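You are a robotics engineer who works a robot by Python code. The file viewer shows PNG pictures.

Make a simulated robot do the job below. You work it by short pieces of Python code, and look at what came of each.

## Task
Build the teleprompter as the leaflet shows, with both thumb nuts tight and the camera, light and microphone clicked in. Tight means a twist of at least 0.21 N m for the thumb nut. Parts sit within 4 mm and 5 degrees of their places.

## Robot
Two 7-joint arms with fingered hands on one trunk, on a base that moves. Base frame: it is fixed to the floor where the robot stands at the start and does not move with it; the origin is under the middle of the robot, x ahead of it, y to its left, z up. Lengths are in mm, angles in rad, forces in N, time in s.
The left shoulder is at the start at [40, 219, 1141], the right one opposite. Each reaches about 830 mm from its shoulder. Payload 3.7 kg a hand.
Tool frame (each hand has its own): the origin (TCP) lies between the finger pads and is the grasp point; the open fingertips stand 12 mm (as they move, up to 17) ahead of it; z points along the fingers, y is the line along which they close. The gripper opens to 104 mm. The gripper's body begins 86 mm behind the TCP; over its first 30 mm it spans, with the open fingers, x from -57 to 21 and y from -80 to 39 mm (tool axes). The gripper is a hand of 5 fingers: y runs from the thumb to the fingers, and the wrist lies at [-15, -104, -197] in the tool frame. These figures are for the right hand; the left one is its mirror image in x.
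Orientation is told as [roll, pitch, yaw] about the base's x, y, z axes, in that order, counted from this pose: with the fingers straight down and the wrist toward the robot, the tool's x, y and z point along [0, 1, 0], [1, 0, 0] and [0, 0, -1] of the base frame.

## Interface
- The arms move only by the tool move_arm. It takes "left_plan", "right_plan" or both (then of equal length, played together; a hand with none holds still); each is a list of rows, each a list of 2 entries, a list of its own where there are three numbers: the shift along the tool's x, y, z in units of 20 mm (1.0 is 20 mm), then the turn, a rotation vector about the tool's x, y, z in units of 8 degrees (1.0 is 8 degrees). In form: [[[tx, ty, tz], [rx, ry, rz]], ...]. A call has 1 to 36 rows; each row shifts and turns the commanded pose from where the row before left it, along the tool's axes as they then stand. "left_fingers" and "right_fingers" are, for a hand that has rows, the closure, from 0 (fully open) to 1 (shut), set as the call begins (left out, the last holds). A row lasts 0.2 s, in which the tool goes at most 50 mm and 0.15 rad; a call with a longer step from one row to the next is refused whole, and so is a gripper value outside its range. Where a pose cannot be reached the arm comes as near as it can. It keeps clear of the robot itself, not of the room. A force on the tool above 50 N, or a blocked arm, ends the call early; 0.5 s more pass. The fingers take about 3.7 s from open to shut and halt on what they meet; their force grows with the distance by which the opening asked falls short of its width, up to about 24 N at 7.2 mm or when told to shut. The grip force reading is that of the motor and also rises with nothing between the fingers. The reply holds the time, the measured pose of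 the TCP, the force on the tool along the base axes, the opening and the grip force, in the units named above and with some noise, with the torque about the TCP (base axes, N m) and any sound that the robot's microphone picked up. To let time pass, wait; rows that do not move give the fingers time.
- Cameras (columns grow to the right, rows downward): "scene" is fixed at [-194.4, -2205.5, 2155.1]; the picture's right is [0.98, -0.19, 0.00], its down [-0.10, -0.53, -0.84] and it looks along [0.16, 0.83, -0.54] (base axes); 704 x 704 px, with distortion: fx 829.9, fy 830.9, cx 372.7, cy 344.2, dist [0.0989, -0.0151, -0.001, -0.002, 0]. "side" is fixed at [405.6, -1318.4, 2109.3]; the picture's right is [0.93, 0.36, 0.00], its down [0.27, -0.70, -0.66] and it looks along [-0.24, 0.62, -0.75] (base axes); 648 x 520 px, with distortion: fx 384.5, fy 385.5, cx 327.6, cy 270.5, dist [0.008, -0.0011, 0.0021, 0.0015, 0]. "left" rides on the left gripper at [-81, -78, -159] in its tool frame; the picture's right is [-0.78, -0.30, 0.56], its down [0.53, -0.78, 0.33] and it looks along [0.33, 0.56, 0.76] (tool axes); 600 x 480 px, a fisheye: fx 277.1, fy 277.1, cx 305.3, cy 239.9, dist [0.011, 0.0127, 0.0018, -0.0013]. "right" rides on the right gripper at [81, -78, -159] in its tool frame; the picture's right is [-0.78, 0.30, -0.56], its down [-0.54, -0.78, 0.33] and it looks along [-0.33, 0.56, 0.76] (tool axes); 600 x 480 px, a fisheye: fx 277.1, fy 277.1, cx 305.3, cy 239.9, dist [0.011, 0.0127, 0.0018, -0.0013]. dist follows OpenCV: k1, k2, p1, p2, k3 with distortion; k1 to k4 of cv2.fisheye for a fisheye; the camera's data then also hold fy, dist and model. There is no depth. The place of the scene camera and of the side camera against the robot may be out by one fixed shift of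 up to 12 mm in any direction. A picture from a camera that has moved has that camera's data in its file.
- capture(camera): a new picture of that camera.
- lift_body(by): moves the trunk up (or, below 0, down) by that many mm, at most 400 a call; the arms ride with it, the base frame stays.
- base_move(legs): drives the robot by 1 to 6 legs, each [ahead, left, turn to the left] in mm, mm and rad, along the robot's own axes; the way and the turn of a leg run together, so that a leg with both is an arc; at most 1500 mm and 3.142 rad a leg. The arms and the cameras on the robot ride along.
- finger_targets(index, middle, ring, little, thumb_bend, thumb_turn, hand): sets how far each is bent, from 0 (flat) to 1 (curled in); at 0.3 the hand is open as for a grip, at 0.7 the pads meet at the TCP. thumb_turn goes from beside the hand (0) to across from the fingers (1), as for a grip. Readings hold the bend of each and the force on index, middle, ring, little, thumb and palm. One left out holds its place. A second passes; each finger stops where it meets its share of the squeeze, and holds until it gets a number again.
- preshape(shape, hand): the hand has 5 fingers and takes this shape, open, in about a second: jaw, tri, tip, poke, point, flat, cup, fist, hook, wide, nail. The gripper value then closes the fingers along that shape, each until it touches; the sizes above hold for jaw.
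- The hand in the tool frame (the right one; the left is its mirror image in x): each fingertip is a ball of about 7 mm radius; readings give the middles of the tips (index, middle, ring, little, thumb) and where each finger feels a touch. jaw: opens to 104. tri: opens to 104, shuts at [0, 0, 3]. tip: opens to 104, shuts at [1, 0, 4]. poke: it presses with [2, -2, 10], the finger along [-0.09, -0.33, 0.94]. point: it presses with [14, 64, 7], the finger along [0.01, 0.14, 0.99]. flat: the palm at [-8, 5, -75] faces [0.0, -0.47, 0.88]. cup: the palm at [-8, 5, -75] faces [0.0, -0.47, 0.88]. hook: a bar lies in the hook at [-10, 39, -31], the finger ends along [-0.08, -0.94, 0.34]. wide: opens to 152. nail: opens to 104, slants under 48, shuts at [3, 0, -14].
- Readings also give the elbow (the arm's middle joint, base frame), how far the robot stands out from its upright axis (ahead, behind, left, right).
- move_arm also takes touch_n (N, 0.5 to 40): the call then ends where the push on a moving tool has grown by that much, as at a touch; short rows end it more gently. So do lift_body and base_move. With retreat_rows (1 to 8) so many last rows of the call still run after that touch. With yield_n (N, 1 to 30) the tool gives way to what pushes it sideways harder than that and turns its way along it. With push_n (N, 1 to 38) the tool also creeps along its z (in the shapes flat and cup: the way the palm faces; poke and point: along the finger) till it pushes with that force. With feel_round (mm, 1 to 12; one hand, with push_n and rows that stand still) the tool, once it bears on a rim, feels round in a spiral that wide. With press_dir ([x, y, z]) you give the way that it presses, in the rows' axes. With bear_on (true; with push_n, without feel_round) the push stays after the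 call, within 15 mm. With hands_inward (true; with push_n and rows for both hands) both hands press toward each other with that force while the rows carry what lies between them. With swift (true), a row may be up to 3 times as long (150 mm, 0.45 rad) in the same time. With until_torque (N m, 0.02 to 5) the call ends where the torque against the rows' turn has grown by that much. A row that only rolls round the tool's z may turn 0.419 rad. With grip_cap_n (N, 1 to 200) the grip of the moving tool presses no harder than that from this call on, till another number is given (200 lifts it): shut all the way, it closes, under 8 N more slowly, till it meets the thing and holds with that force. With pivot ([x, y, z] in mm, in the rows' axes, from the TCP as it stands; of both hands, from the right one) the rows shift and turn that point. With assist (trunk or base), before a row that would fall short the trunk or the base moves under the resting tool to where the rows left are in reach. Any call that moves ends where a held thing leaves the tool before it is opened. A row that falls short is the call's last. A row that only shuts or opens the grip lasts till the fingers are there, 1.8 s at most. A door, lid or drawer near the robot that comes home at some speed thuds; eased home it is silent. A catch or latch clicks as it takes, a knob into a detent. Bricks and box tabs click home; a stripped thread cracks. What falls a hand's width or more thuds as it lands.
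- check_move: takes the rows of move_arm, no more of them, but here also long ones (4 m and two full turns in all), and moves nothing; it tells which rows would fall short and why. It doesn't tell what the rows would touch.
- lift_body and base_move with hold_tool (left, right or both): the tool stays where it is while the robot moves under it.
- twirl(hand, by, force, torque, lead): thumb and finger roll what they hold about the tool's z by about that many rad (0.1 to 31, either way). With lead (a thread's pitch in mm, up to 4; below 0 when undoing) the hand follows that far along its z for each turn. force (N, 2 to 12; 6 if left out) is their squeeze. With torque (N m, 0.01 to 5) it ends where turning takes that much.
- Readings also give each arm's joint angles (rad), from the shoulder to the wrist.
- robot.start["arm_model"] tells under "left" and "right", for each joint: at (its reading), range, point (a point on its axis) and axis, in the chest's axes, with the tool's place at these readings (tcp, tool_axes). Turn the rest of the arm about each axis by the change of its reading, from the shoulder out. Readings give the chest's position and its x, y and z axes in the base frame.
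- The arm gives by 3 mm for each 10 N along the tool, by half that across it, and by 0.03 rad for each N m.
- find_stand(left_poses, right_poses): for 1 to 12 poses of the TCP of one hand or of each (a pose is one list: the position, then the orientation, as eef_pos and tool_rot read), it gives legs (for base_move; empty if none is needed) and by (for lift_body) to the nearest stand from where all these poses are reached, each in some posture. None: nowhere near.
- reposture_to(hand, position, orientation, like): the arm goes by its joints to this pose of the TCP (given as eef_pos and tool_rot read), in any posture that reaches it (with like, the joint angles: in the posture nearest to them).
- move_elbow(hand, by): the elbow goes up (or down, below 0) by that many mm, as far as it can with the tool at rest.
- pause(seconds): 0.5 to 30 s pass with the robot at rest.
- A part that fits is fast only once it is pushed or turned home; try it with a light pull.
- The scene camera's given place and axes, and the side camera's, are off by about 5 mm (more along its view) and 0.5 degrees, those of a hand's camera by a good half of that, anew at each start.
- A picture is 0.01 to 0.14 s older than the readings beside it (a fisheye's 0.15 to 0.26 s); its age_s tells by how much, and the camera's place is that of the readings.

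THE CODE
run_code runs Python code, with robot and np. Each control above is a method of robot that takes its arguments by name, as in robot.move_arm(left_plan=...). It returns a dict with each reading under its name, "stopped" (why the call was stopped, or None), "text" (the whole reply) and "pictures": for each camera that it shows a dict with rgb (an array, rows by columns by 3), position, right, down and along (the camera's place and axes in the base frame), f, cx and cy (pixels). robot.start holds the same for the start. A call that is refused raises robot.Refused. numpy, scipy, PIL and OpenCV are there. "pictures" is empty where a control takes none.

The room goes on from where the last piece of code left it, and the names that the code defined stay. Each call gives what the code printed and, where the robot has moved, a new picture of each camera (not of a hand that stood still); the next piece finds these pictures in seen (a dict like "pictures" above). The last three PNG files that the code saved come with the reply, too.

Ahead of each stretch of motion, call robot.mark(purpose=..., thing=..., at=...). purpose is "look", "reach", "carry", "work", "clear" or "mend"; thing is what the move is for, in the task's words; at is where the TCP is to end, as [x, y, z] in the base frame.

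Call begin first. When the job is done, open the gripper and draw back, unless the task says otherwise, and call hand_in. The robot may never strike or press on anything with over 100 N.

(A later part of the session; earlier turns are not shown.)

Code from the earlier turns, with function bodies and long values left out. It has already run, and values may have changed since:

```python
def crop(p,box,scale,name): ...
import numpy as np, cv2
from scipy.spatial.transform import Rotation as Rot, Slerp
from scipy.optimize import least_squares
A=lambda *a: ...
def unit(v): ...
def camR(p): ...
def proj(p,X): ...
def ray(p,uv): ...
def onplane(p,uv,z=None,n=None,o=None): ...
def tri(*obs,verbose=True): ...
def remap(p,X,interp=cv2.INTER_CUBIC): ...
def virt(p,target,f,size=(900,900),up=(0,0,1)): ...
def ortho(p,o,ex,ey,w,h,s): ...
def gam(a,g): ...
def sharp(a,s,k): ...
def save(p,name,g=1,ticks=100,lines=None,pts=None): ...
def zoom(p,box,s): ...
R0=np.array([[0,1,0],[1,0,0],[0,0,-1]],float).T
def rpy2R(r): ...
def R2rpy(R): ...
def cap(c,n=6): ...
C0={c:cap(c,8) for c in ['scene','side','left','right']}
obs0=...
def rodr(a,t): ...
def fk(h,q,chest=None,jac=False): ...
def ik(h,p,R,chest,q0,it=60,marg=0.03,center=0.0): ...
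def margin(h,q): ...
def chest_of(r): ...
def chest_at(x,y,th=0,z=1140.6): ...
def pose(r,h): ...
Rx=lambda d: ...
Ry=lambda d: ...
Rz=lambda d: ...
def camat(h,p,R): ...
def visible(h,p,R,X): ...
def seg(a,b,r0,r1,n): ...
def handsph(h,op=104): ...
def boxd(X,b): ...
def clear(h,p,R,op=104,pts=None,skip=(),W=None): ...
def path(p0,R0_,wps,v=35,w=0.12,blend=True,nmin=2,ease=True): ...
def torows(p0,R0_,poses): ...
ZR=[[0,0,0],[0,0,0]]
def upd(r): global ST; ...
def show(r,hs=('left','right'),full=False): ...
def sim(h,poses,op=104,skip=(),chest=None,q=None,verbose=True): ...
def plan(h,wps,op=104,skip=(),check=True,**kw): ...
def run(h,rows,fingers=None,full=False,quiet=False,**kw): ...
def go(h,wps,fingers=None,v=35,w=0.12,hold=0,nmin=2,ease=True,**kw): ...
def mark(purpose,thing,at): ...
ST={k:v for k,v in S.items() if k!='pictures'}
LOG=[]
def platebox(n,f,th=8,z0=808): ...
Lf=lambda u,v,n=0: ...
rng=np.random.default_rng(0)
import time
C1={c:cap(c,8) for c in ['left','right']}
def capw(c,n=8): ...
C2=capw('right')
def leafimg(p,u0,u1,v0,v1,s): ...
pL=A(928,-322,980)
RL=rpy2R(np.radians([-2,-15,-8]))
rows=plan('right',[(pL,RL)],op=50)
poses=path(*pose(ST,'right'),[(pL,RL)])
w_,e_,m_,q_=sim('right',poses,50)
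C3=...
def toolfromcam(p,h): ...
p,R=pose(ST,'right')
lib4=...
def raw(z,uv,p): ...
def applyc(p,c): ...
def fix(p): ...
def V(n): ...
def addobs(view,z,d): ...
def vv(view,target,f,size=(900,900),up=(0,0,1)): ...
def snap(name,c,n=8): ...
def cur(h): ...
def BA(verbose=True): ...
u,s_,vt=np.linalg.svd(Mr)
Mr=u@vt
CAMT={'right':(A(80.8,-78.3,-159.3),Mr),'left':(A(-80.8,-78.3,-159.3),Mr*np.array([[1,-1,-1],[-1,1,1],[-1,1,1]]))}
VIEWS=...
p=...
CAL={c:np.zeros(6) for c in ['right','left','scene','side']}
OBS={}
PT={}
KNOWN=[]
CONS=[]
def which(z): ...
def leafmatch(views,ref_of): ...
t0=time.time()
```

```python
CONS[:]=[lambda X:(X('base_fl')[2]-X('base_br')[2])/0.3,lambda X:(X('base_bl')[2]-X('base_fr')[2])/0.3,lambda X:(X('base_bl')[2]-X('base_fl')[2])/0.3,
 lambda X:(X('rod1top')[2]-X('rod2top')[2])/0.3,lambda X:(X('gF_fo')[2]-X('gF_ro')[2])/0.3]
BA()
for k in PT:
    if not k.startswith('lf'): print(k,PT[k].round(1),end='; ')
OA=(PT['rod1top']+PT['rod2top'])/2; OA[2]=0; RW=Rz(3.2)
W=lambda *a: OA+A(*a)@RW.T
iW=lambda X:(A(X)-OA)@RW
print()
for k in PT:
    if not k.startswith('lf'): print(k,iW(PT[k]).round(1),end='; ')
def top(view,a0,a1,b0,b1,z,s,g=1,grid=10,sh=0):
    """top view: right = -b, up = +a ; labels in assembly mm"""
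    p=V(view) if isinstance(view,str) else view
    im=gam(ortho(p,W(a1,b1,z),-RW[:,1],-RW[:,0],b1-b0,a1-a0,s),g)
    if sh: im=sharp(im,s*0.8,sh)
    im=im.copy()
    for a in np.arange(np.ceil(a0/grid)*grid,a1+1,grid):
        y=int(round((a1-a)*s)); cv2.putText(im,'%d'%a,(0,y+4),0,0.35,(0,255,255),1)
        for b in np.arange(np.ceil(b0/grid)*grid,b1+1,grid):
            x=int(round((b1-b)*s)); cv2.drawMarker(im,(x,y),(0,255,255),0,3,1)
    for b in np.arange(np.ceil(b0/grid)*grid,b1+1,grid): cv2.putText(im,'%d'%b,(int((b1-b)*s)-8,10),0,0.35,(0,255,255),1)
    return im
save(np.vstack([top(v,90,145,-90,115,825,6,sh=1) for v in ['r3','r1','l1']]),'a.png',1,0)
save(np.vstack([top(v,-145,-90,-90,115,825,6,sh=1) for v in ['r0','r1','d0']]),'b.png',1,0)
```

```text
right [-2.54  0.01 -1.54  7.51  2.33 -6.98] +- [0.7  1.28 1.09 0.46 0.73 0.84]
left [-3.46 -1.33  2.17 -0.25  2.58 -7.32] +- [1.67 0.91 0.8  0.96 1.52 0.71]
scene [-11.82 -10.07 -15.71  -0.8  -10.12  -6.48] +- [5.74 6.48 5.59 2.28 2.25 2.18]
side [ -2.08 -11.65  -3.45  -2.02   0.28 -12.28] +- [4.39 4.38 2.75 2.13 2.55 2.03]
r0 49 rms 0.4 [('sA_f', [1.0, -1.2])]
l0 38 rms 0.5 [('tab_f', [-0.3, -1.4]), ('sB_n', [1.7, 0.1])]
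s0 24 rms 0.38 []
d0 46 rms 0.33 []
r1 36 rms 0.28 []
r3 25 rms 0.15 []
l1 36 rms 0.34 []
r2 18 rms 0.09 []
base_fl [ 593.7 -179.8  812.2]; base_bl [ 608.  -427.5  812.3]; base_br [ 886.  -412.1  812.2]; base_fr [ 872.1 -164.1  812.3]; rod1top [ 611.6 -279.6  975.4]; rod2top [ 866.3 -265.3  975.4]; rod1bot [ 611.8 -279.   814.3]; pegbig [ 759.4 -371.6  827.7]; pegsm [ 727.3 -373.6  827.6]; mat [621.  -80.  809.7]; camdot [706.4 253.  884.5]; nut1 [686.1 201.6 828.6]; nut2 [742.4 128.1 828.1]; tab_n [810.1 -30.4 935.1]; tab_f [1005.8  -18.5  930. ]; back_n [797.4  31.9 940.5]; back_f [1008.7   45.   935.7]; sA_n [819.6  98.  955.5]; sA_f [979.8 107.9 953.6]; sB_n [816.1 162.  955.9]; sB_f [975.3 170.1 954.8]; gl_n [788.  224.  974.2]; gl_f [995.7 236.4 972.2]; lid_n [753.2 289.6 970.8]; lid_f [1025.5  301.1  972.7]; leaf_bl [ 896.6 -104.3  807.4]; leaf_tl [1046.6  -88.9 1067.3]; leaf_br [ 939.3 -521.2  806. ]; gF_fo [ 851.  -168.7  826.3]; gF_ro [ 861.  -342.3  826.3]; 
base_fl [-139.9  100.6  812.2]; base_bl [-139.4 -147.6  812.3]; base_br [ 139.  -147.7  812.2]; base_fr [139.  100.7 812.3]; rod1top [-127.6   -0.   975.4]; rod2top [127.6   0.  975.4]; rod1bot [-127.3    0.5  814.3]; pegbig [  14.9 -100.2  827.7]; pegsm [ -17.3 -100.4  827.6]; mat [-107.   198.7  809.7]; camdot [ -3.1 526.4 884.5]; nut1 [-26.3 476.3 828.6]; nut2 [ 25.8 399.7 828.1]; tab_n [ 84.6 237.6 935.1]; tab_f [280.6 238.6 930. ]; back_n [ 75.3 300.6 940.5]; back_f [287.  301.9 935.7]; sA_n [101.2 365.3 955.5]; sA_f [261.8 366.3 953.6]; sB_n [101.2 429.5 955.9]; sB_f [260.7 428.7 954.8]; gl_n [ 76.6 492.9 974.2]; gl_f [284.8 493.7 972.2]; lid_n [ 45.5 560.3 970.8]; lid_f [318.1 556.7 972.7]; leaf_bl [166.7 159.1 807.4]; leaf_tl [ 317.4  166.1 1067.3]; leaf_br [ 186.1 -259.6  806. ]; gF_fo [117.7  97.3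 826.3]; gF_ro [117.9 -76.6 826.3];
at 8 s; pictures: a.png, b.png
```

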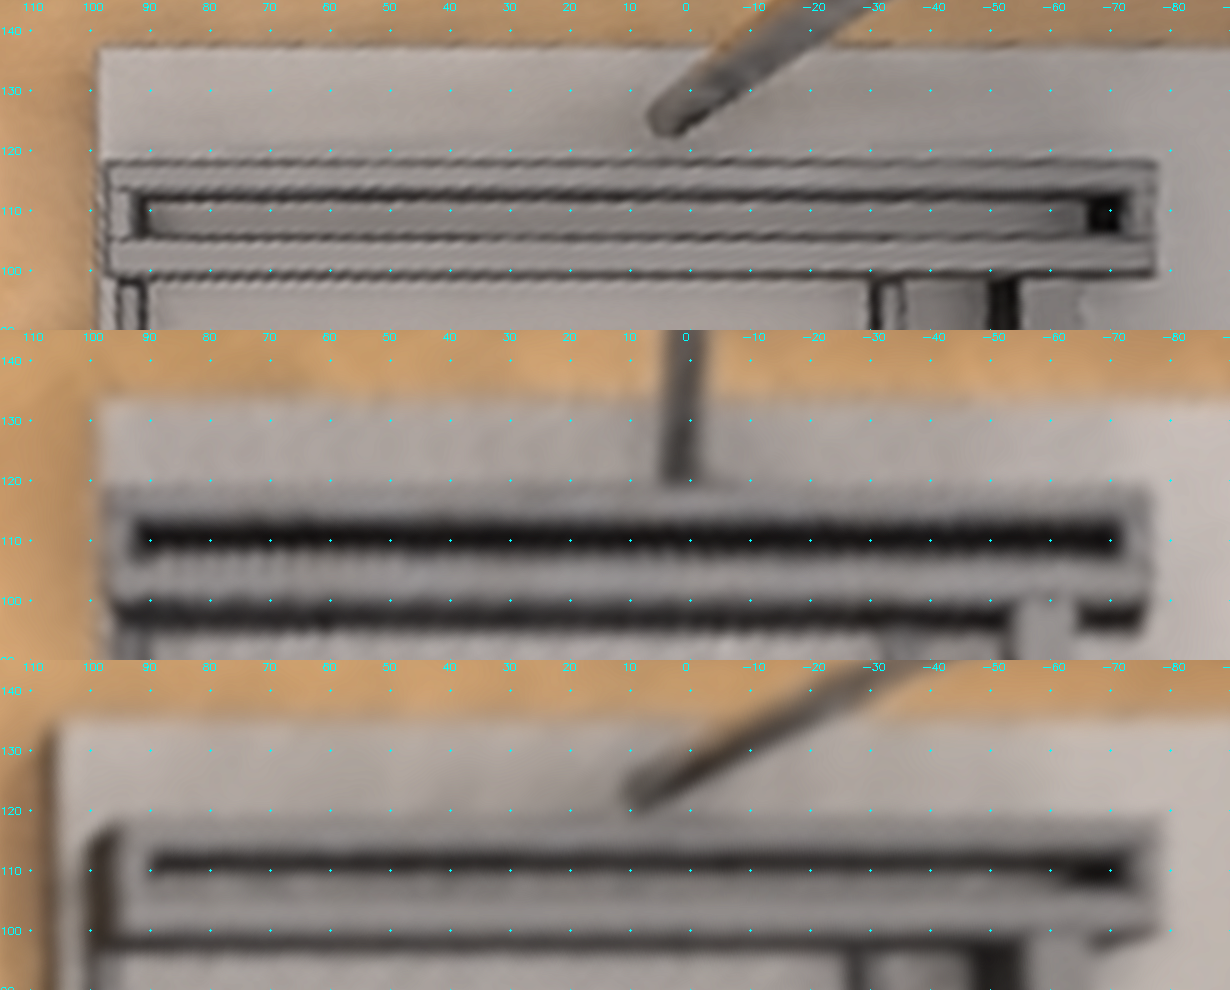

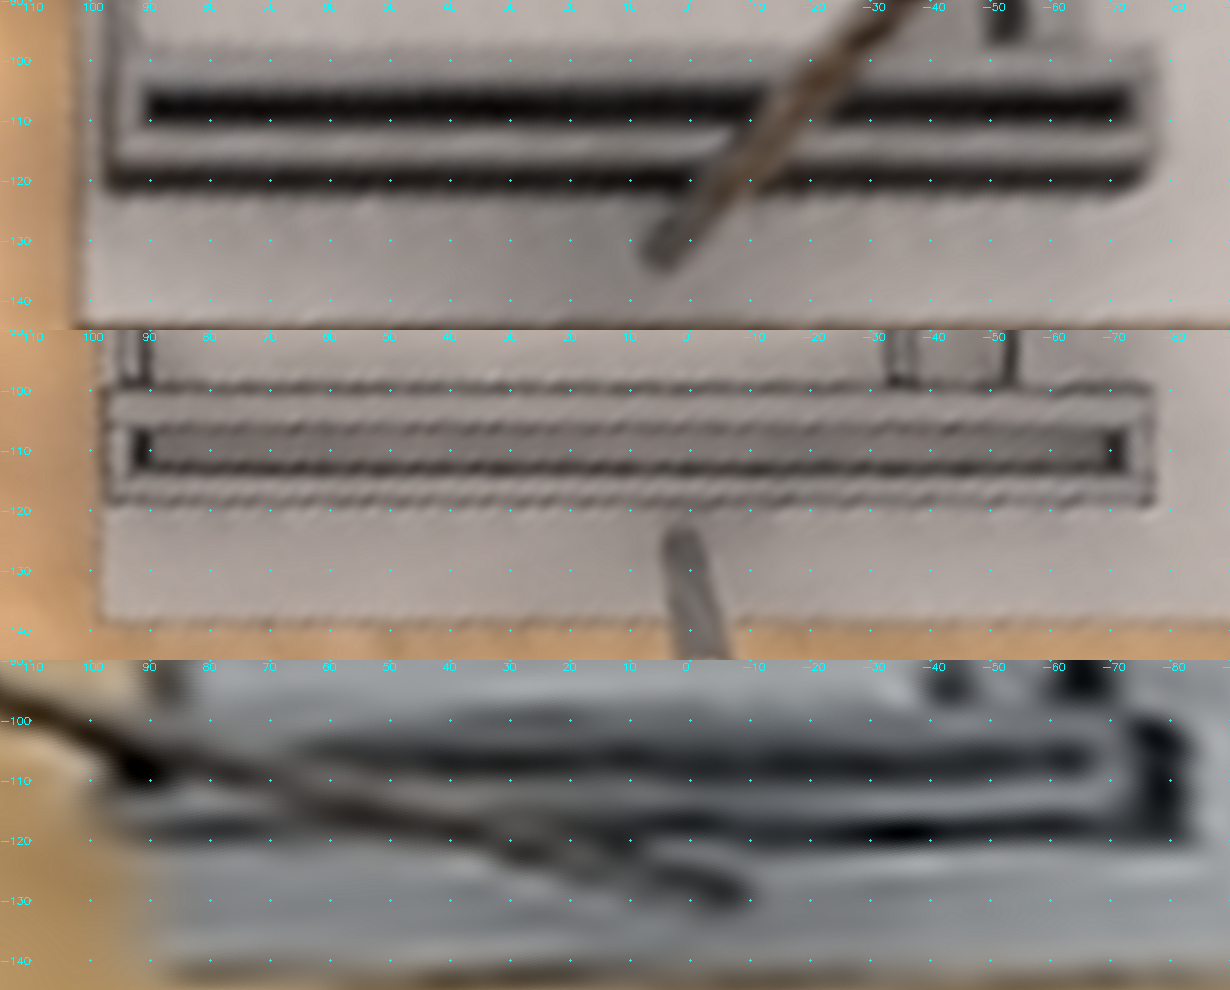

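```python
def Ty(yaw=90,tilt=0):  # tilt: fingers swing from down toward -b
    return RW@Rx(-tilt)@Rz(yaw)@R0
print(Ty(90,65))
KP={'tab_pick':(W(182,238,915),Ty(90)),'tab_up':(W(182,238,960),Ty(90)),'tab_v':(W(0,-10,925),Ty(90,10)),'tab_45':(W(0,45,890),Ty(90,45)),'tab_flat':(W(0,75,835),Ty(90,65)),
'riser_p':(W(-70,350,838),Ty(90)),'riser_t':(W(0,-100,840),Ty(90)),'cam_p':(W(-35,526,872),Ty(90)),'cam_t':(W(0,-100,912),Ty(90)),
'sA_p':(W(215,366,940),Ty(90)),'sA_t':(W(109,-25,942),Ty(0)),'sB_p':(W(170,429,940),Ty(90)),'sB_t':(W(-109,25,942),Ty(0)),
'gl_p':(W(181,493,960),Ty(90)),'gl_up':(W(181,493,1120),Ty(90)),'gl_0':(W(0,180,1060),Ty(90,45)),'gl_t':(W(0,65,945),Ty(90,45)),
'back_p':(W(181,301,925),Ty(90)),'back_0':(W(0,-59,1085),Ty(90)),'back_t':(W(0,-59,945),Ty(90)),
'lid_p':(W(181,558,960),Ty(90)),'lid_t':(W(0,85,960),Ty(90,90)),'nutN':(W(-127,0,975),Ty(0)),'nutF':(W(127,0,975),Ty(0))}
qA=A(1.494,0.747,-0.827,1.813,-2.035,1.862,-2.34); qB=A(1.494,0.747,-0.827,1.813,-2.035+np.pi,-1.862,-2.34+np.pi)
def reach(h,p,R,ch,q0):
    q,ep,er,pts=ik(h,p,R,ch,q0,it=50,center=0.08)
    return (margin(h,q) if ep<1 and er<0.01 else -1),q
for base in [(230,-130,0),(270,-130,25),(280,-100,40),(280,0,20),(280,0,40),(280,100,30)]:
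    ch=chest_at(base[0],base[1],np.radians(base[2])); print(base)
    for nm,q0 in [('A',qA),('B',qB)]:
        print('  ',nm,{k:round(reach('right',*KP[k],ch,q0)[0],2) for k in KP})
ch=chest_at(280,-100,np.radians(35))
for k in KP: print(k,reach('right',*KP[k],ch,qA)[1].round(2),reach('right',*KP[k],ch,qB)[1].round(2))
save(np.vstack([top(v,40,100,-90,115,817,6,sh=1) for v in ['r3','r1','l1']]),'a.png',1,0)
def front(view,b,a0,a1,z0,z1,s,g=1,grid=10,sh=0):
    p=V(view) if isinstance(view,str) else view
    im=gam(ortho(p,W(a0,b,z1),RW[:,0],-RW[:,2],a1-a0,z1-z0,s),g)
    if sh: im=sharp(im,s*0.8,sh)
    im=im.copy()
    for z in np.arange(np.ceil(z0/grid)*grid,z1+1,grid):
        y=int(round((z1-z)*s)); cv2.putText(im,'%d'%z,(0,y+4),0,0.35,(0,255,255),1)
        for a in np.arange(np.ceil(a0/grid)*grid,a1+1,grid): cv2.drawMarker(im,(int(round((a-a0)*s)),y),(0,255,255),0,3,1)
    for a in np.arange(np.ceil(a0/grid)*grid,a1+1,grid): cv2.putText(im,'%d'%a,(int((a-a0)*s)-8,10),0,0.35,(0,255,255),1)
    return im
save(np.vstack([front('r1',234,70,300,795,945,4,0.7),front('l0',242,70,300,795,945,4,0.8)]),'b.png',1,0)
save(np.hstack([top(v,70,300,215,265,932,5,sh=1) for v in ['r0','r1','l0','l1']]),'c.png',1,0)
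```

```text
': -1, 'back_p': -1, 'back_0': -1, 'back_t': -1, 'lid_p': -1, 'lid_t': -1, 'nutN': np.float64(0.06), 'nutF': np.float64(0.71)}
   B {'tab_pick': -1, 'tab_up': -1, 'tab_v': np.float64(0.5), 'tab_45': np.float64(0.37), 'tab_flat': np.float64(0.26), 'riser_p': np.float64(0.31), 'riser_t': np.float64(0.54), 'cam_p': -1, 'cam_t': np.float64(0.46), 'sA_p': -1, 'sA_t': np.float64(0.66), 'sB_p': -1, 'sB_t': np.float64(0.14), 'gl_p': -1, 'gl_up': -1, 'gl_0': np.float64(0.16), 'gl_t': np.float64(0.33), 'back_p': -1, 'back_0': np.float64(0.28), 'back_t': np.float64(0.46), 'lid_p': -1, 'lid_t': -1, 'nutN': np.float64(0.06), 'nutF': np.float64(0.62)}
(270, -130, 25)
   A {'tab_pick': -1, 'tab_up': -1, 'tab_v': -1, 'tab_45': -1, 'tab_flat': -1, 'riser_p': np.float64(0.13), 'riser_t': np.float64(0.23), 'cam_p': -1, 'cam_t': np.float64(0.11), 'sA_p': -1, 'sA_t': np.float64(0.44), 'sB_p': -1, 'sB_t': -1, 'gl_p': -1, 'gl_up': -1, 'gl_0': -1, 'gl_t': -1, 'back_p': -1, 'back_0': -1, 'back_t': -1, 'lid_p': -1, 'lid_t': -1, 'nutN': -1, 'nutF': np.float64(0.52)}
   B {'tab_pick': np.float64(0.66), 'tab_up': np.float64(0.6), 'tab_v': np.float64(0.5), 'tab_45': np.float64(0.32), 'tab_flat': np.float64(0.26), 'riser_p': np.float64(0.69), 'riser_t': np.float64(0.58), 'cam_p': np.float64(0.31), 'cam_t': np.float64(0.59), 'sA_p': -1, 'sA_t': np.float64(0.44), 'sB_p': -1, 'sB_t': -1, 'gl_p': -1, 'gl_up': -1, 'gl_0': np.float64(0.25), 'gl_t': np.float64(0.27), 'back_p': np.float64(0.68), 'back_0': np.float64(0.4), 'back_t': np.float64(0.6), 'lid_p': -1, 'lid_t': np.float64(0.08), 'nutN': -1, 'nutF': np.float64(0.52)}
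(280, -100, 40)
   A {'tab_pick': -1, 'tab_up': -1, 'tab_v': np.float64(0.03), 'tab_45': -1, 'tab_flat': -1, 'riser_p': np.float64(0.23), 'riser_t': np.float64(0.24), 'cam_p': np.float64(0.13), 'cam_t': np.float64(0.18), 'sA_p': -1, 'sA_t': np.float64(0.27), 'sB_p': -1, 'sB_t': -1, 'gl_p': -1, 'gl_up': -1, 'gl_0': -1, 'gl_t': -1, 'back_p': -1, 'back_0': -1, 'back_t': -1, 'lid_p': -1, 'lid_t': -1, 'nutN': -1, 'nutF': np.float64(0.32)}
   B {'tab_pick': np.float64(0.72), 'tab_up': np.float64(0.64), 'tab_v': np.float64(0.36), 'tab_45': np.float64(0.3), 'tab_flat': np.float64(0.19), 'riser_p': np.float64(0.35), 'riser_t': np.float64(0.41), 'cam_p': np.float64(0.77), 'cam_t': np.float64(0.35), 'sA_p': np.float64(0.67), 'sA_t': np.float64(0.27), 'sB_p': np.float64(0.73), 'sB_t': -1, 'gl_p': np.float64(0.62), 'gl_up': -1, 'gl_0': np.float64(0.17), 'gl_t': np.float64(0.18), 'back_p': np.float64(0.71), 'back_0': np.float64(0.39), 'back_t': np.float64(0.37), 'lid_p': -1, 'lid_t': np.float64(0.06), 'nutN': -1, 'nutF': np.float64(0.32)}
(280, 0, 20)
   A {'tab_pick': -1, 'tab_up': -1, 'tab_v': -1, 'tab_45': -1, 'tab_flat': -1, 'riser_p': np.float64(0.05), 'riser_t': np.float64(0.19), 'cam_p': -1, 'cam_t': np.float64(0.16), 'sA_p': -1, 'sA_t': np.float64(0.55), 'sB_p': -1, 'sB_t': -1, 'gl_p': -1, 'gl_up': -1, 'gl_0': -1, 'gl_t': -1, 'back_p': -1, 'back_0': -1, 'back_t': -1, 'lid_p': -1, 'lid_t': -1, 'nutN': -1, 'nutF': np.float64(0.59)}
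   B {'tab_pick': np.float64(0.59), 'tab_up': np.float64(0.52), 'tab_v': np.float64(0.66), 'tab_45': np.float64(0.3), 'tab_flat': np.float64(0.23), 'riser_p': np.float64(0.41), 'riser_t': np.float64(0.48), 'cam_p': np.float64(0.62), 'cam_t': np.float64(0.52), 'sA_p': np.float64(0.58), 'sA_t': np.float64(0.55), 'sB_p': np.float64(0.64), 'sB_t': -1, 'gl_p': np.float64(0.21), 'gl_up': -1, 'gl_0': np.float64(0.23), 'gl_t': np.float64(0.22), 'back_p': np.float64(0.61), 'back_0': np.float64(0.24), 'back_t': np.float64(0.55), 'lid_p': -1, 'lid_t': np.float64(0.11), 'nutN': -1, 'nutF': np.float64(0.59)}
(280, 0, 40)
   A {'tab_pick': -1, 'tab_up': -1, 'tab_v': -1, 'tab_45': -1, 'tab_flat': -1, 'riser_p': np.float64(0.07), 'riser_t': np.float64(0.17), 'cam_p': np.float64(0.17), 'cam_t': -1, 'sA_p': -1, 'sA_t': np.float64(0.31), 'sB_p': -1, 'sB_t': -1, 'gl_p': -1, 'gl_up': -1, 'gl_0': -1, 'gl_t': -1, 'back_p': -1, 'back_0': -1, 'back_t': -1, 'lid_p': -1, 'lid_t': -1, 'nutN': -1, 'nutF': np.float64(0.37)}
   B {'tab_pick': np.float64(0.74), 'tab_up': np.float64(0.64), 'tab_v': np.float64(0.34), 'tab_45': np.float64(0.26), 'tab_flat': np.float64(0.22), 'riser_p': np.float64(0.14), 'riser_t': np.float64(0.34), 'cam_p': np.float64(0.6), 'cam_t': np.float64(0.3), 'sA_p': np.float64(0.65), 'sA_t': np.float64(0.33), 'sB_p': np.float64(0.7), 'sB_t': -1, 'gl_p': np.float64(0.68), 'gl_up': np.float64(0.45), 'gl_0': np.float64(0.05), 'gl_t': np.float64(0.25), 'back_p': np.float64(0.71), 'back_0': np.float64(0.21), 'back_t': np.float64(0.29), 'lid_p': np.float64(0.71), 'lid_t': np.float64(0.03), 'nutN': -1, 'nutF': np.float64(0.4)}
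(280, 100, 30)
   A {'tab_pick': -1, 'tab_up': -1, 'tab_v': np.float64(0.14), 'tab_45': -1, 'tab_flat': -1, 'riser_p': -1, 'riser_t': np.float64(0.19), 'cam_p': np.float64(0.07), 'cam_t': -1, 'sA_p': -1, 'sA_t': np.float64(0.23), 'sB_p': -1, 'sB_t': -1, 'gl_p': -1, 'gl_up': -1, 'gl_0': -1, 'gl_t': -1, 'back_p': -1, 'back_0': -1, 'back_t': -1, 'lid_p': -1, 'lid_t': -1, 'nutN': -1, 'nutF': np.float64(0.3)}
   B {'tab_pick': np.float64(0.58), 'tab_up': np.float64(0.49), 'tab_v': np.float64(0.53), 'tab_45': np.float64(0.41), 'tab_flat': np.float64(0.29), 'riser_p': np.float64(0.16), 'riser_t': np.float64(0.51), 'cam_p': np.float64(0.48), 'cam_t': np.float64(0.36), 'sA_p': np.float64(0.57), 'sA_t': np.float64(0.49), 'sB_p': np.float64(0.65), 'sB_t': -1, 'gl_p': np.float64(0.64), 'gl_up': np.float64(0.41), 'gl_0': np.float64(0.03), 'gl_t': np.float64(0.38), 'back_p': np.float64(0.6), 'back_0': np.float64(0.1), 'back_t': np.float64(0.39), 'lid_p': np.float64(0.67), 'lid_t': np.float64(0.03), 'nutN': -1, 'nutF': np.float64(0.54)}
tab_pick [ 2.12  0.9  -2.54  1.84 -1.74  0.32 -2.97] [ 1.08  0.88 -0.84  1.32  1.62 -1.32 -0.75]
tab_up [ 2.24  0.9  -2.54  1.88 -1.67  0.39 -2.97] [ 1.18  0.89 -0.85  1.32  1.64 -1.39 -0.7 ]
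tab_v [-0.21  2.54 -0.75  2.12 -2.83 -0.61 -2.17] [ 0.94  1.94 -1.13  2.12  2.07 -1.02 -0.95]
tab_45 [ 2.21  1.05 -2.54  2.28 -1.68  1.28 -2.97] [ 1.11  1.3  -1.2   2.15  1.41 -1.72 -0.19]
tab_flat [ 1.96  0.75 -2.54  1.97 -1.57  1.35 -2.97] [ 1.36  0.94 -1.74  1.92  1.34 -1.79  0.01]
riser_p [ 1.22  0.83 -1.54  2.09 -2.09  0.87 -2.81] [ 0.85  0.76 -1.1   2.09  1.01 -1.12  0.16]
riser_t [-0.39  2.22 -0.99  1.82 -2.59 -0.86 -2.69] [ 1.33  2.   -1.79  1.82  2.3  -1.   -1.58]
cam_p [ 1.5   0.29 -1.71  1.45 -1.74  0.77 -2.94] [ 1.15  0.25 -1.19  1.45  1.09 -1.12  0.06]
cam_t [-0.22  2.39 -1.07  1.87 -2.67 -0.97 -2.57] [ 1.37  2.08 -1.58  1.87  2.26 -1.2  -1.42]
sA_p [ 1.94  0.8  -2.16  1.54 -1.73  0.52 -2.97] [ 1.33  0.46 -0.92  0.81  1.49 -1.34 -0.81]
sA_t [ 0.74  1.9  -0.93  2.2  -2.08  0.97 -1.95] [ 0.8   1.89 -0.97  2.2   1.06 -1.    1.18]
sB_p [ 1.72  0.66 -1.85  1.49 -1.74  0.69 -2.97] [ 1.32  0.38 -0.96  0.91  1.43 -1.28 -0.63]
sB_t [ 1.61  1.98 -1.49  2.48 -1.81  1.39 -2.09] [ 1.56  1.98 -1.45  2.48  1.33 -1.37  1.05]
gl_p [ 1.8   0.66 -1.85  1.26 -1.69  0.74 -2.97] [ 1.52  0.03 -0.91  0.27  1.4  -1.25 -0.89]
gl_up [ 1.64  0.56 -1.19  1.19 -1.76  1.21 -2.97] [ 1.74  0.07 -0.89  0.36  1.39 -1.47 -0.72]
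gl_0 [ 1.76  0.82 -1.38  1.91 -1.33  1.98 -2.97] [ 2.03  0.83 -1.74  1.84  1.92 -1.8  -0.01]
gl_t [ 1.56  1.18 -1.51  2.26 -1.6   1.8  -2.97] [ 1.4   1.25 -1.31  2.14  1.56 -1.82 -0.14]
back_p [ 2.12  0.73 -2.54  1.76 -1.61  0.26 -2.97] [ 1.17  0.73 -0.9   1.23  1.55 -1.31 -0.68]
back_0 [ 2.94  1.84 -1.83  2.29 -0.92  1.98 -2.97] [ 1.32  1.99 -0.96  1.86  2.35 -1.57 -0.98]
back_t [-0.15  2.49 -1.    1.97 -2.7  -0.93 -2.43] [ 1.32  2.05 -1.43  1.97  2.26 -1.19 -1.25]
lid_p [ 1.79  0.36 -1.96  1.08 -1.55  0.61 -2.97] [ 1.47 -0.02 -0.96  0.36  1.37 -1.19 -0.76]
lid_t [ 1.85  0.61 -2.21  1.87 -1.37  1.98 -2.97] [ 1.9   0.59 -2.29  1.81  1.8  -1.93  0.05]
nutN [ 1.92  2.21 -1.39  2.48 -1.57  1.62 -2.38] [ 1.56  2.28 -1.21  2.48  1.63 -1.37  0.76]
nutF [ 0.78  1.78 -0.77  2.15 -2.01  1.18 -2.02] [ 0.83  1.77 -0.81  2.15  1.13 -1.19  1.11]
at 8 s; pictures: a.png, b.png, c.png
```

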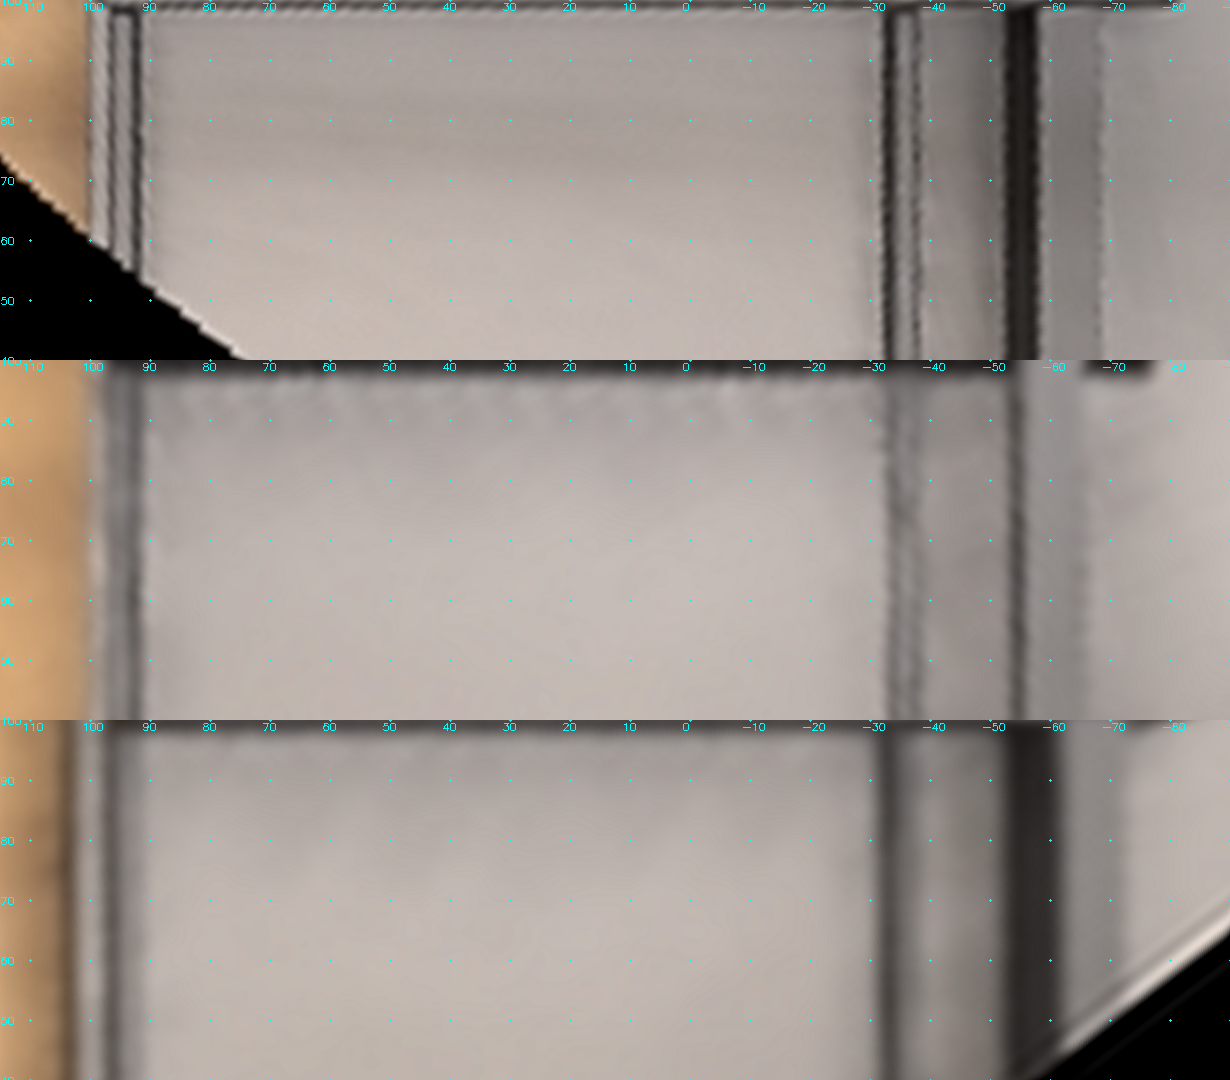

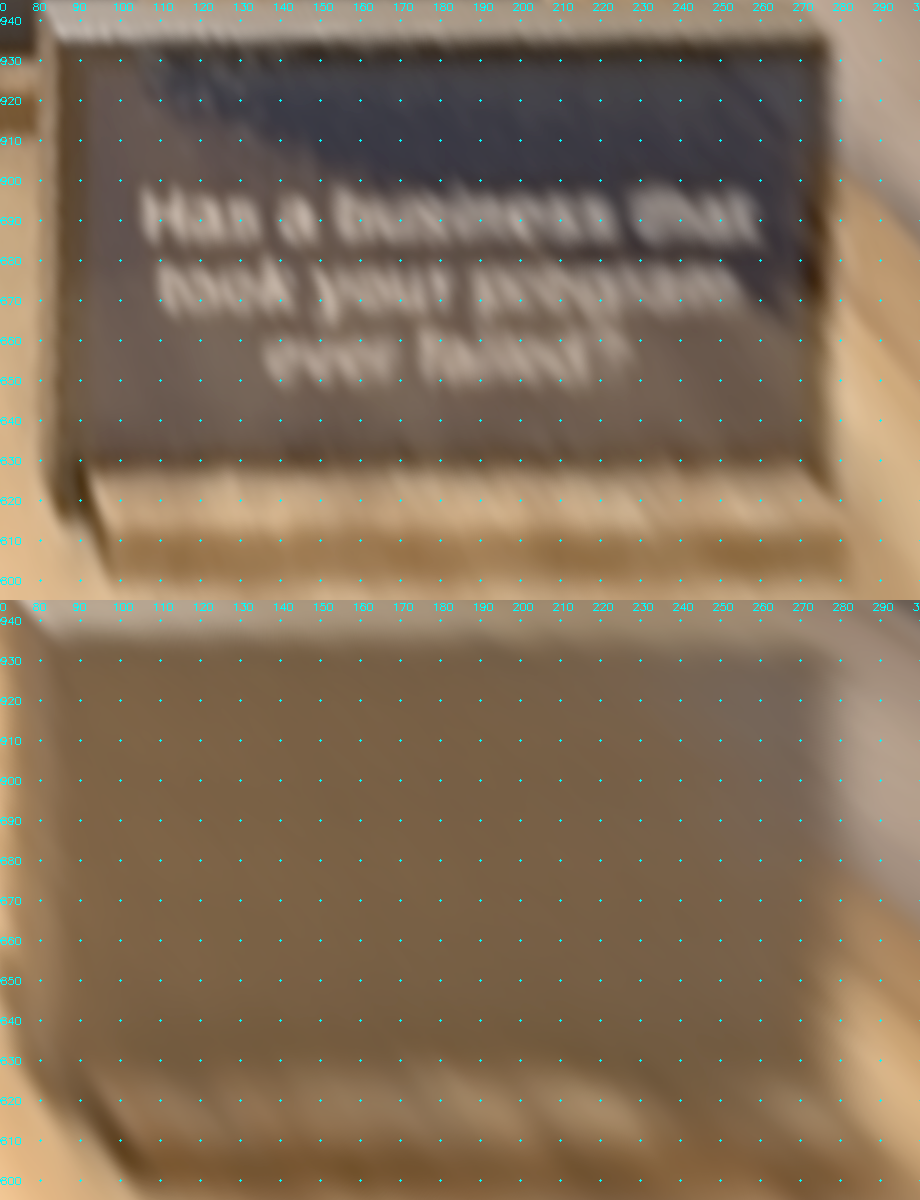

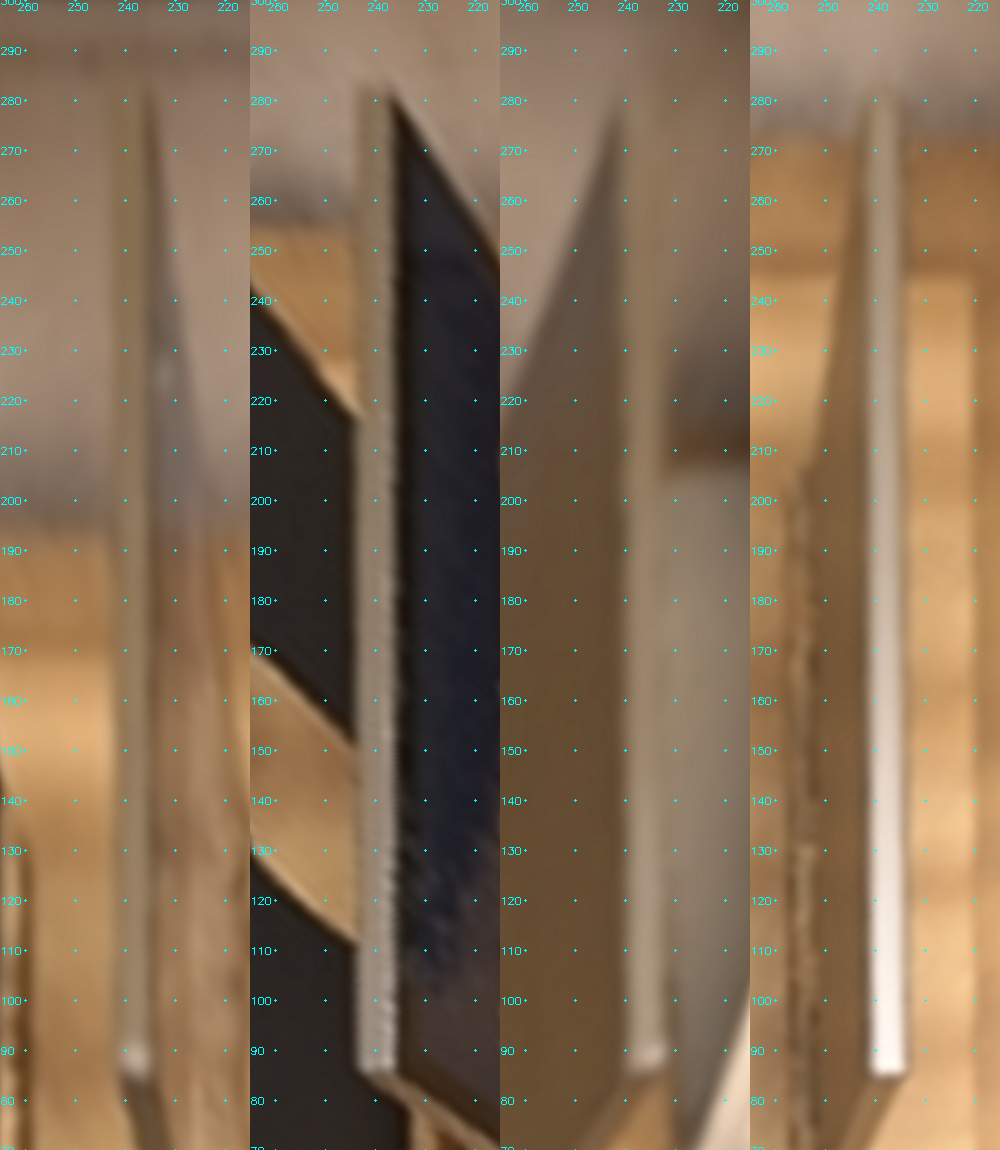

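```python
lex=PT['leaf_br']-PT['leaf_bl']; lex[2]=0; lex=unit(lex); lup=PT['leaf_tl']-PT['leaf_bl']; lup=unit(lup-lex*(lup@lex)); ln=np.cross(lex,lup)
LO=PT['leaf_bl'].copy(); Lf=lambda u,v,n=0: LO+lex*u+lup*v+ln*n
def wbox(a0,a1,b0,b1,z0,z1): return (W((a0+a1)/2,(b0+b1)/2,(z0+z1)/2),RW,A(a1-a0,b1-b0,z1-z0)/2)
WORLD={'leaf':(Lf(210,150,-3),np.c_[lex,lup,ln],A(212,152,3)),'table':wbox(-160,355,-260,625,0,806.3),'wall':wbox(375,500,-2000,2000,0,2000),
'mat':wbox(-107,320,199,600,800,810.3),'base':wbox(-139.5,139.5,-147.6,100.7,800,812.3),'railN':wbox(-118,-99.3,-77,97.3,800,826.3),'railF':wbox(99.3,118,-77,97.3,800,826.3),
'rimF':wbox(-99,99,92.7,97,800,817),'cross':wbox(-99,99,-64,-54,800,829),'rod1':wbox(-131,-124,-3.5,3.5,800,975.4),'rod2':wbox(124,131,-3.5,3.5,800,975.4),
'tab':wbox(83,279,234,242,810,934.5),'back':wbox(76,286,299,303,810,939),'sA':wbox(100,262,357,369,810,955),'sB':wbox(100,262,426,438,810,955),'gl':wbox(76,286,491,496,810,974),'lid':wbox(43,320,550,560,810,973),
'cam':wbox(-87,17,509,570,810,885),'riser':wbox(-99,-42,319,373,810,851),'light':wbox(-17,33,352,374,810,872),'mic':wbox(-8,16,250,325,810,860)}
def boxlines(b):
    c,R,h=b; P=lambda i,j,k: c+R@(h*A(i,j,k))
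    return [[P(-1,-1,k),P(1,-1,k),P(1,1,k),P(-1,1,k),P(-1,-1,k)] for k in(-1,1)]+[[P(i,j,-1),P(i,j,1)] for i in(-1,1) for j in(-1,1)]
L=sum([boxlines(WORLD[k]) for k in ['cam','riser','light','mic','tab','back','sA','sB','gl','lid']],[])
save(zoom(V('l1'),(240,150,530,470),3),'a.png',0.8,0,lines=L)
save(zoom(V('r0'),(0,0,280,240),4),'b.png',0.8,0,lines=L)
def sweep(h,q0,q1,ch,op=50):
    P=[];w=(1e9,)
    for t in np.linspace(0,1,40):
        p,R,pts=fk(h,q0+(q1-q0)*t,ch); P.append(p); c=clear(h,p,R,op,pts)
        if c[0]<w[0]: w=c+(round(t,2),)
    P=A(P); d=unit(P[-1]-P[0]); s=np.clip((P-P[0])@d,0,np.linalg.norm(P[-1]-P[0])); dev=np.linalg.norm(P-P[0]-s[:,None]*d,axis=1).max()
    return dict(dev=int(dev),sink=int(min(P[0,2],P[-1,2])-P[:,2].min()),L=int(np.linalg.norm(np.diff(P,axis=0),axis=1).sum()),clear=w,lo=P.min(0).round(),hi=P.max(0).round())
ch0=chest_of(ST); ch1=chest_at(270,-20,np.radians(25)); qn=A(ST['right_joint angles'])
for ps,rs in [((800,-400,1100),(0,-20,-8)),((850,-420,1100),(0,-40,-8)),((850,-450,1080),(0,-15,-8)),((800,-500,1100),(0,-30,0)),((860,-400,1120),(20,-50,0))]:
    q0,ep,er,_=ik('right',A(ps),rpy2R(np.radians(rs)),ch0,qn); print(ps,rs,q0.round(2),fk('right',q0,ch1)[0].round())
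    for pe in [W(181,238,1050),W(100,220,1080),W(40,150,1100)]:
        q1,ep,er,_=ik('right',pe,Ty(90),ch1,qB,center=0.05)
        print('   ',pe.round(),q1.round(2),sweep('right',q0,q1,ch1))
```

```text
(800, -400, 1100) (0, -20, -8) [ 1.37  0.93 -0.93  1.93 -2.37  1.5  -2.22] [ 899.  -23. 1104.]
    [ 906.  -25. 1050.] [ 1.45  0.73 -0.92  1.08  1.71 -1.61 -0.83] {'dev': 310, 'sink': 1, 'L': 1116, 'clear': (-19.3, 'wall', 0, np.float64(0.72)), 'lo': array([ 797.,  -63., 1048.]), 'hi': array([1101.,  133., 1403.])}
    [ 827.  -47. 1080.] [ 1.41  0.93 -0.87  1.51  1.82 -1.61 -0.57] {'dev': 317, 'sink': 0, 'L': 1089, 'clear': (56.3, 'wall', 0, np.float64(0.72)), 'lo': array([ 759.,  -47., 1080.]), 'hi': array([1028.,  124., 1413.])}
    [ 771. -120. 1100.] [ 1.33  1.18 -0.73  1.75  1.97 -1.66 -0.52] {'dev': 323, 'sink': 0, 'L': 1102, 'clear': (90.9, 'rod1', 72, np.float64(0.0)), 'lo': array([ 747., -120., 1100.]), 'hi': array([ 992.,  105., 1424.])}
(850, -420, 1100) (0, -40, -8) [ 1.24  0.99 -1.    1.94 -2.78  1.16 -2.06] [ 953.  -20. 1104.]
    [ 906.  -25. 1050.] [ 1.45  0.73 -0.92  1.08  1.71 -1.61 -0.83] {'dev': 260, 'sink': 6, 'L': 1045, 'clear': (-29.1, 'wall', 10, np.float64(0.72)), 'lo': array([ 859.,  -97., 1043.]), 'hi': array([1109.,  121., 1360.])}
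    [ 827.  -47. 1080.] [ 1.41  0.93 -0.87  1.51  1.82 -1.61 -0.57] {'dev': 277, 'sink': 3, 'L': 1032, 'clear': (40.1, 'wall', 0, np.float64(0.69)), 'lo': array([ 819.,  -78., 1077.]), 'hi': array([1043.,  116., 1374.])}
    [ 771. -120. 1100.] [ 1.33  1.18 -0.73  1.75  1.97 -1.66 -0.52] {'dev': 286, 'sink': 3, 'L': 1052, 'clear': (77.1, 'wall', 0, np.float64(0.69)), 'lo': array([ 771., -133., 1096.]), 'hi': array([1007.,   98., 1388.])}
(850, -450, 1080) (0, -15, -8) [ 1.38  0.9  -0.95  1.63 -2.29  1.37 -2.43] [ 965.  -47. 1084.]
    [ 906.  -25. 1050.] [ 1.45  0.73 -0.92  1.08  1.71 -1.61 -0.83] {'dev': 313, 'sink': 2, 'L': 1068, 'clear': (-39.8, 'wall', 0, np.float64(0.69)), 'lo': array([ 889.,  -88., 1047.]), 'hi': array([1120.,  111., 1389.])}
    [ 827.  -47. 1080.] [ 1.41  0.93 -0.87  1.51  1.82 -1.61 -0.57] {'dev': 327, 'sink': 0, 'L': 1055, 'clear': (28.2, 'wall', 0, np.float64(0.69)), 'lo': array([ 827.,  -71., 1079.]), 'hi': array([1055.,  106., 1405.])}
    [ 771. -120. 1100.] [ 1.33  1.18 -0.73  1.75  1.97 -1.66 -0.52] {'dev': 332, 'sink': 0, 'L': 1076, 'clear': (46.9, 'leaf', 20, np.float64(0.0)), 'lo': array([ 771., -127., 1084.]), 'hi': array([1020.,   87., 1420.])}
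(800, -500, 1100) (0, -30, 0) [ 1.21  1.29 -0.88  1.91 -2.23  0.96 -2.44] [ 941. -114. 1103.]
    [ 906.  -25. 1050.] [ 1.45  0.73 -0.92  1.08  1.71 -1.61 -0.83] {'dev': 280, 'sink': 5, 'L': 999, 'clear': (-30.6, 'wall', 10, np.float64(0.69)), 'lo': array([ 894., -158., 1045.]), 'hi': array([1113.,   13., 1375.])}
    [ 827.  -47. 1080.] [ 1.41  0.93 -0.87  1.51  1.82 -1.61 -0.57] {'dev': 289, 'sink': 2, 'L': 978, 'clear': (35.1, 'wall', 0, np.float64(0.67)), 'lo': array([ 827., -134., 1077.]), 'hi': array([1049.,   16., 1389.])}
    [ 771. -120. 1100.] [ 1.33  1.18 -0.73  1.75  1.97 -1.66 -0.52] {'dev': 300, 'sink': 2, 'L': 993, 'clear': (76.4, 'wall', 0, np.float64(0.67)), 'lo': array([ 771., -180., 1098.]), 'hi': array([1008.,    4., 1404.])}
(860, -400, 1120) (20, -50, 0) [ 1.05  1.1  -0.84  1.82 -2.57  0.46 -2.13] [ 953.    2. 1124.]
    [ 906.  -25. 1050.] [ 1.45  0.73 -0.92  1.08  1.71 -1.61 -0.83] {'dev': 260, 'sink': 14, 'L': 901, 'clear': (-36.3, 'wall', 10, np.float64(0.67)), 'lo': array([ 906., -167., 1036.]), 'hi': array([1116.,   45., 1342.])}
    [ 827.  -47. 1080.] [ 1.41  0.93 -0.87  1.51  1.82 -1.61 -0.57] {'dev': 255, 'sink': 8, 'L': 894, 'clear': (20.3, 'wall', 0, np.float64(0.64)), 'lo': array([ 827., -148., 1071.]), 'hi': array([1060.,   47., 1362.])}
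    [ 771. -120. 1100.] [ 1.33  1.18 -0.73  1.75  1.97 -1.66 -0.52] {'dev': 283, 'sink': 8, 'L': 926, 'clear': (57.1, 'wall', 0, np.float64(0.64)), 'lo': array([ 771., -196., 1092.]), 'hi': array([1025.,   38., 1379.])}
at 8 s; pictures: a.png, b.png
```

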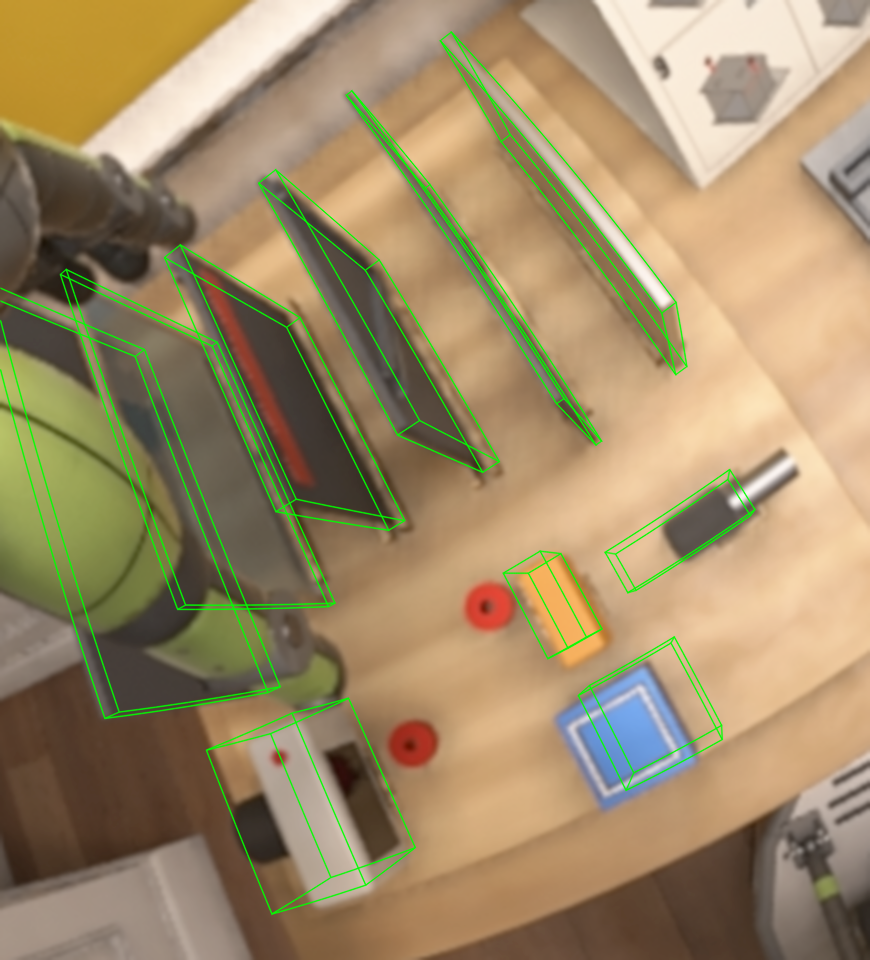

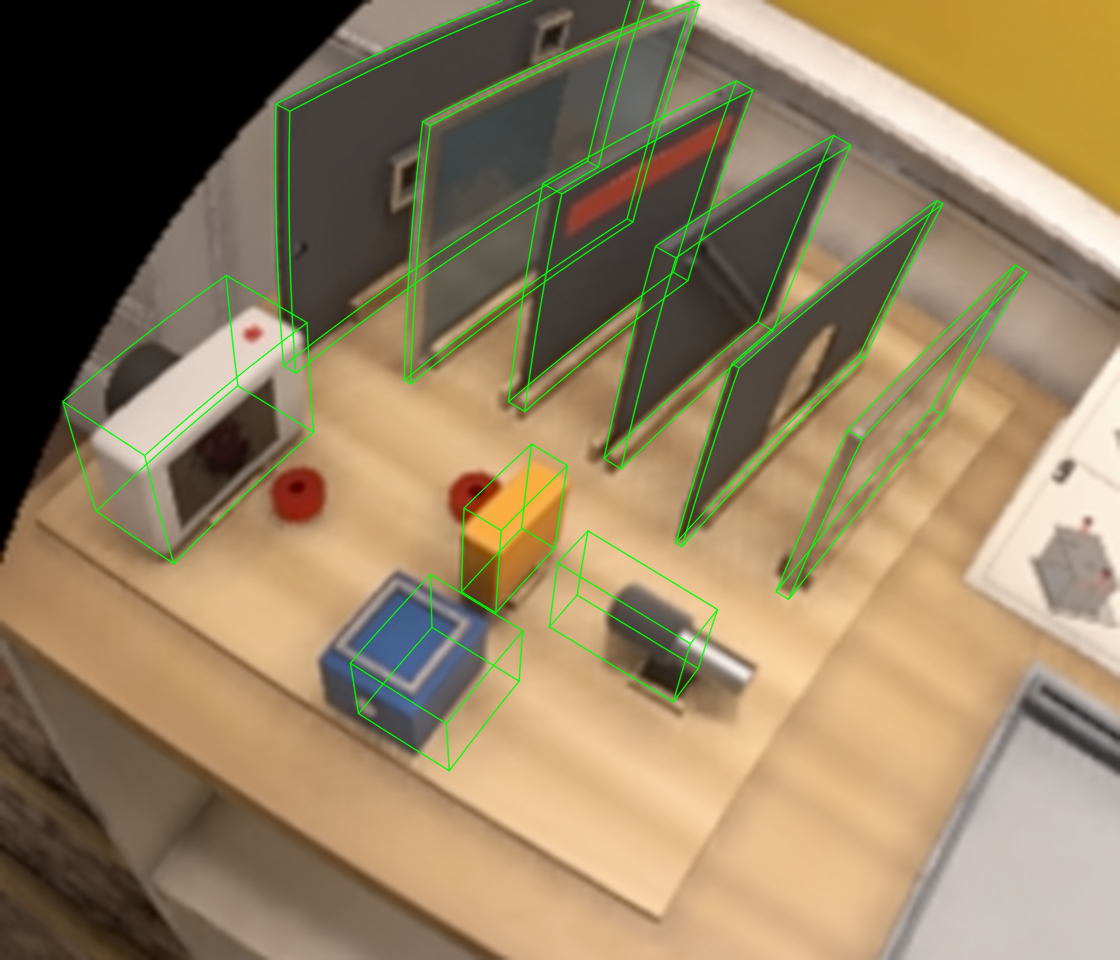

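```python
from scipy.optimize import minimize
q1,ep,er,_=ik('right',W(150,225,1075),Ty(90),ch1,qB,center=0.05); pE,RE,_=fk('right',q1,ch0); print(q1,pE,np.degrees(R2rpy(RE)))
pn,Rn,_=fk('right',qn,ch0)
out=[]
for i in range(700):
    ps=A(rng.uniform(760,920),rng.uniform(-450,-200),rng.uniform(1070,1250)); rs=A(rng.uniform(-10,70),rng.uniform(-75,-15),rng.uniform(-30,40))
    Rs=rpy2R(np.radians(rs)); q0=qn
    for p,R in path(pn,Rn,[(ps,Rs)],v=100,w=0.4,ease=False): q0,ep,er,_=ik('right',p,R,ch0,q0,it=12)
    if ep>1 or margin('right',q0)<0.1: continue
    s=sweep('right',q0,q1,ch0)
    if s['dev']<200 and s['clear'][0]>50 and s['sink']<45: out.append((s['L']+np.linalg.norm(ps-pn),ps.round(),rs.round(),q0.round(2),s))
out.sort(key=lambda x:x[0])
for o in out[:12]: print(o)
```

```text
[ 1.468  0.823 -0.913  1.25   1.767 -1.631 -0.719] [ 772.236 -405.36  1071.568] [ 0.153  0.08  68.298]
at 8 s; pictures: none, as the robot has not moved
```

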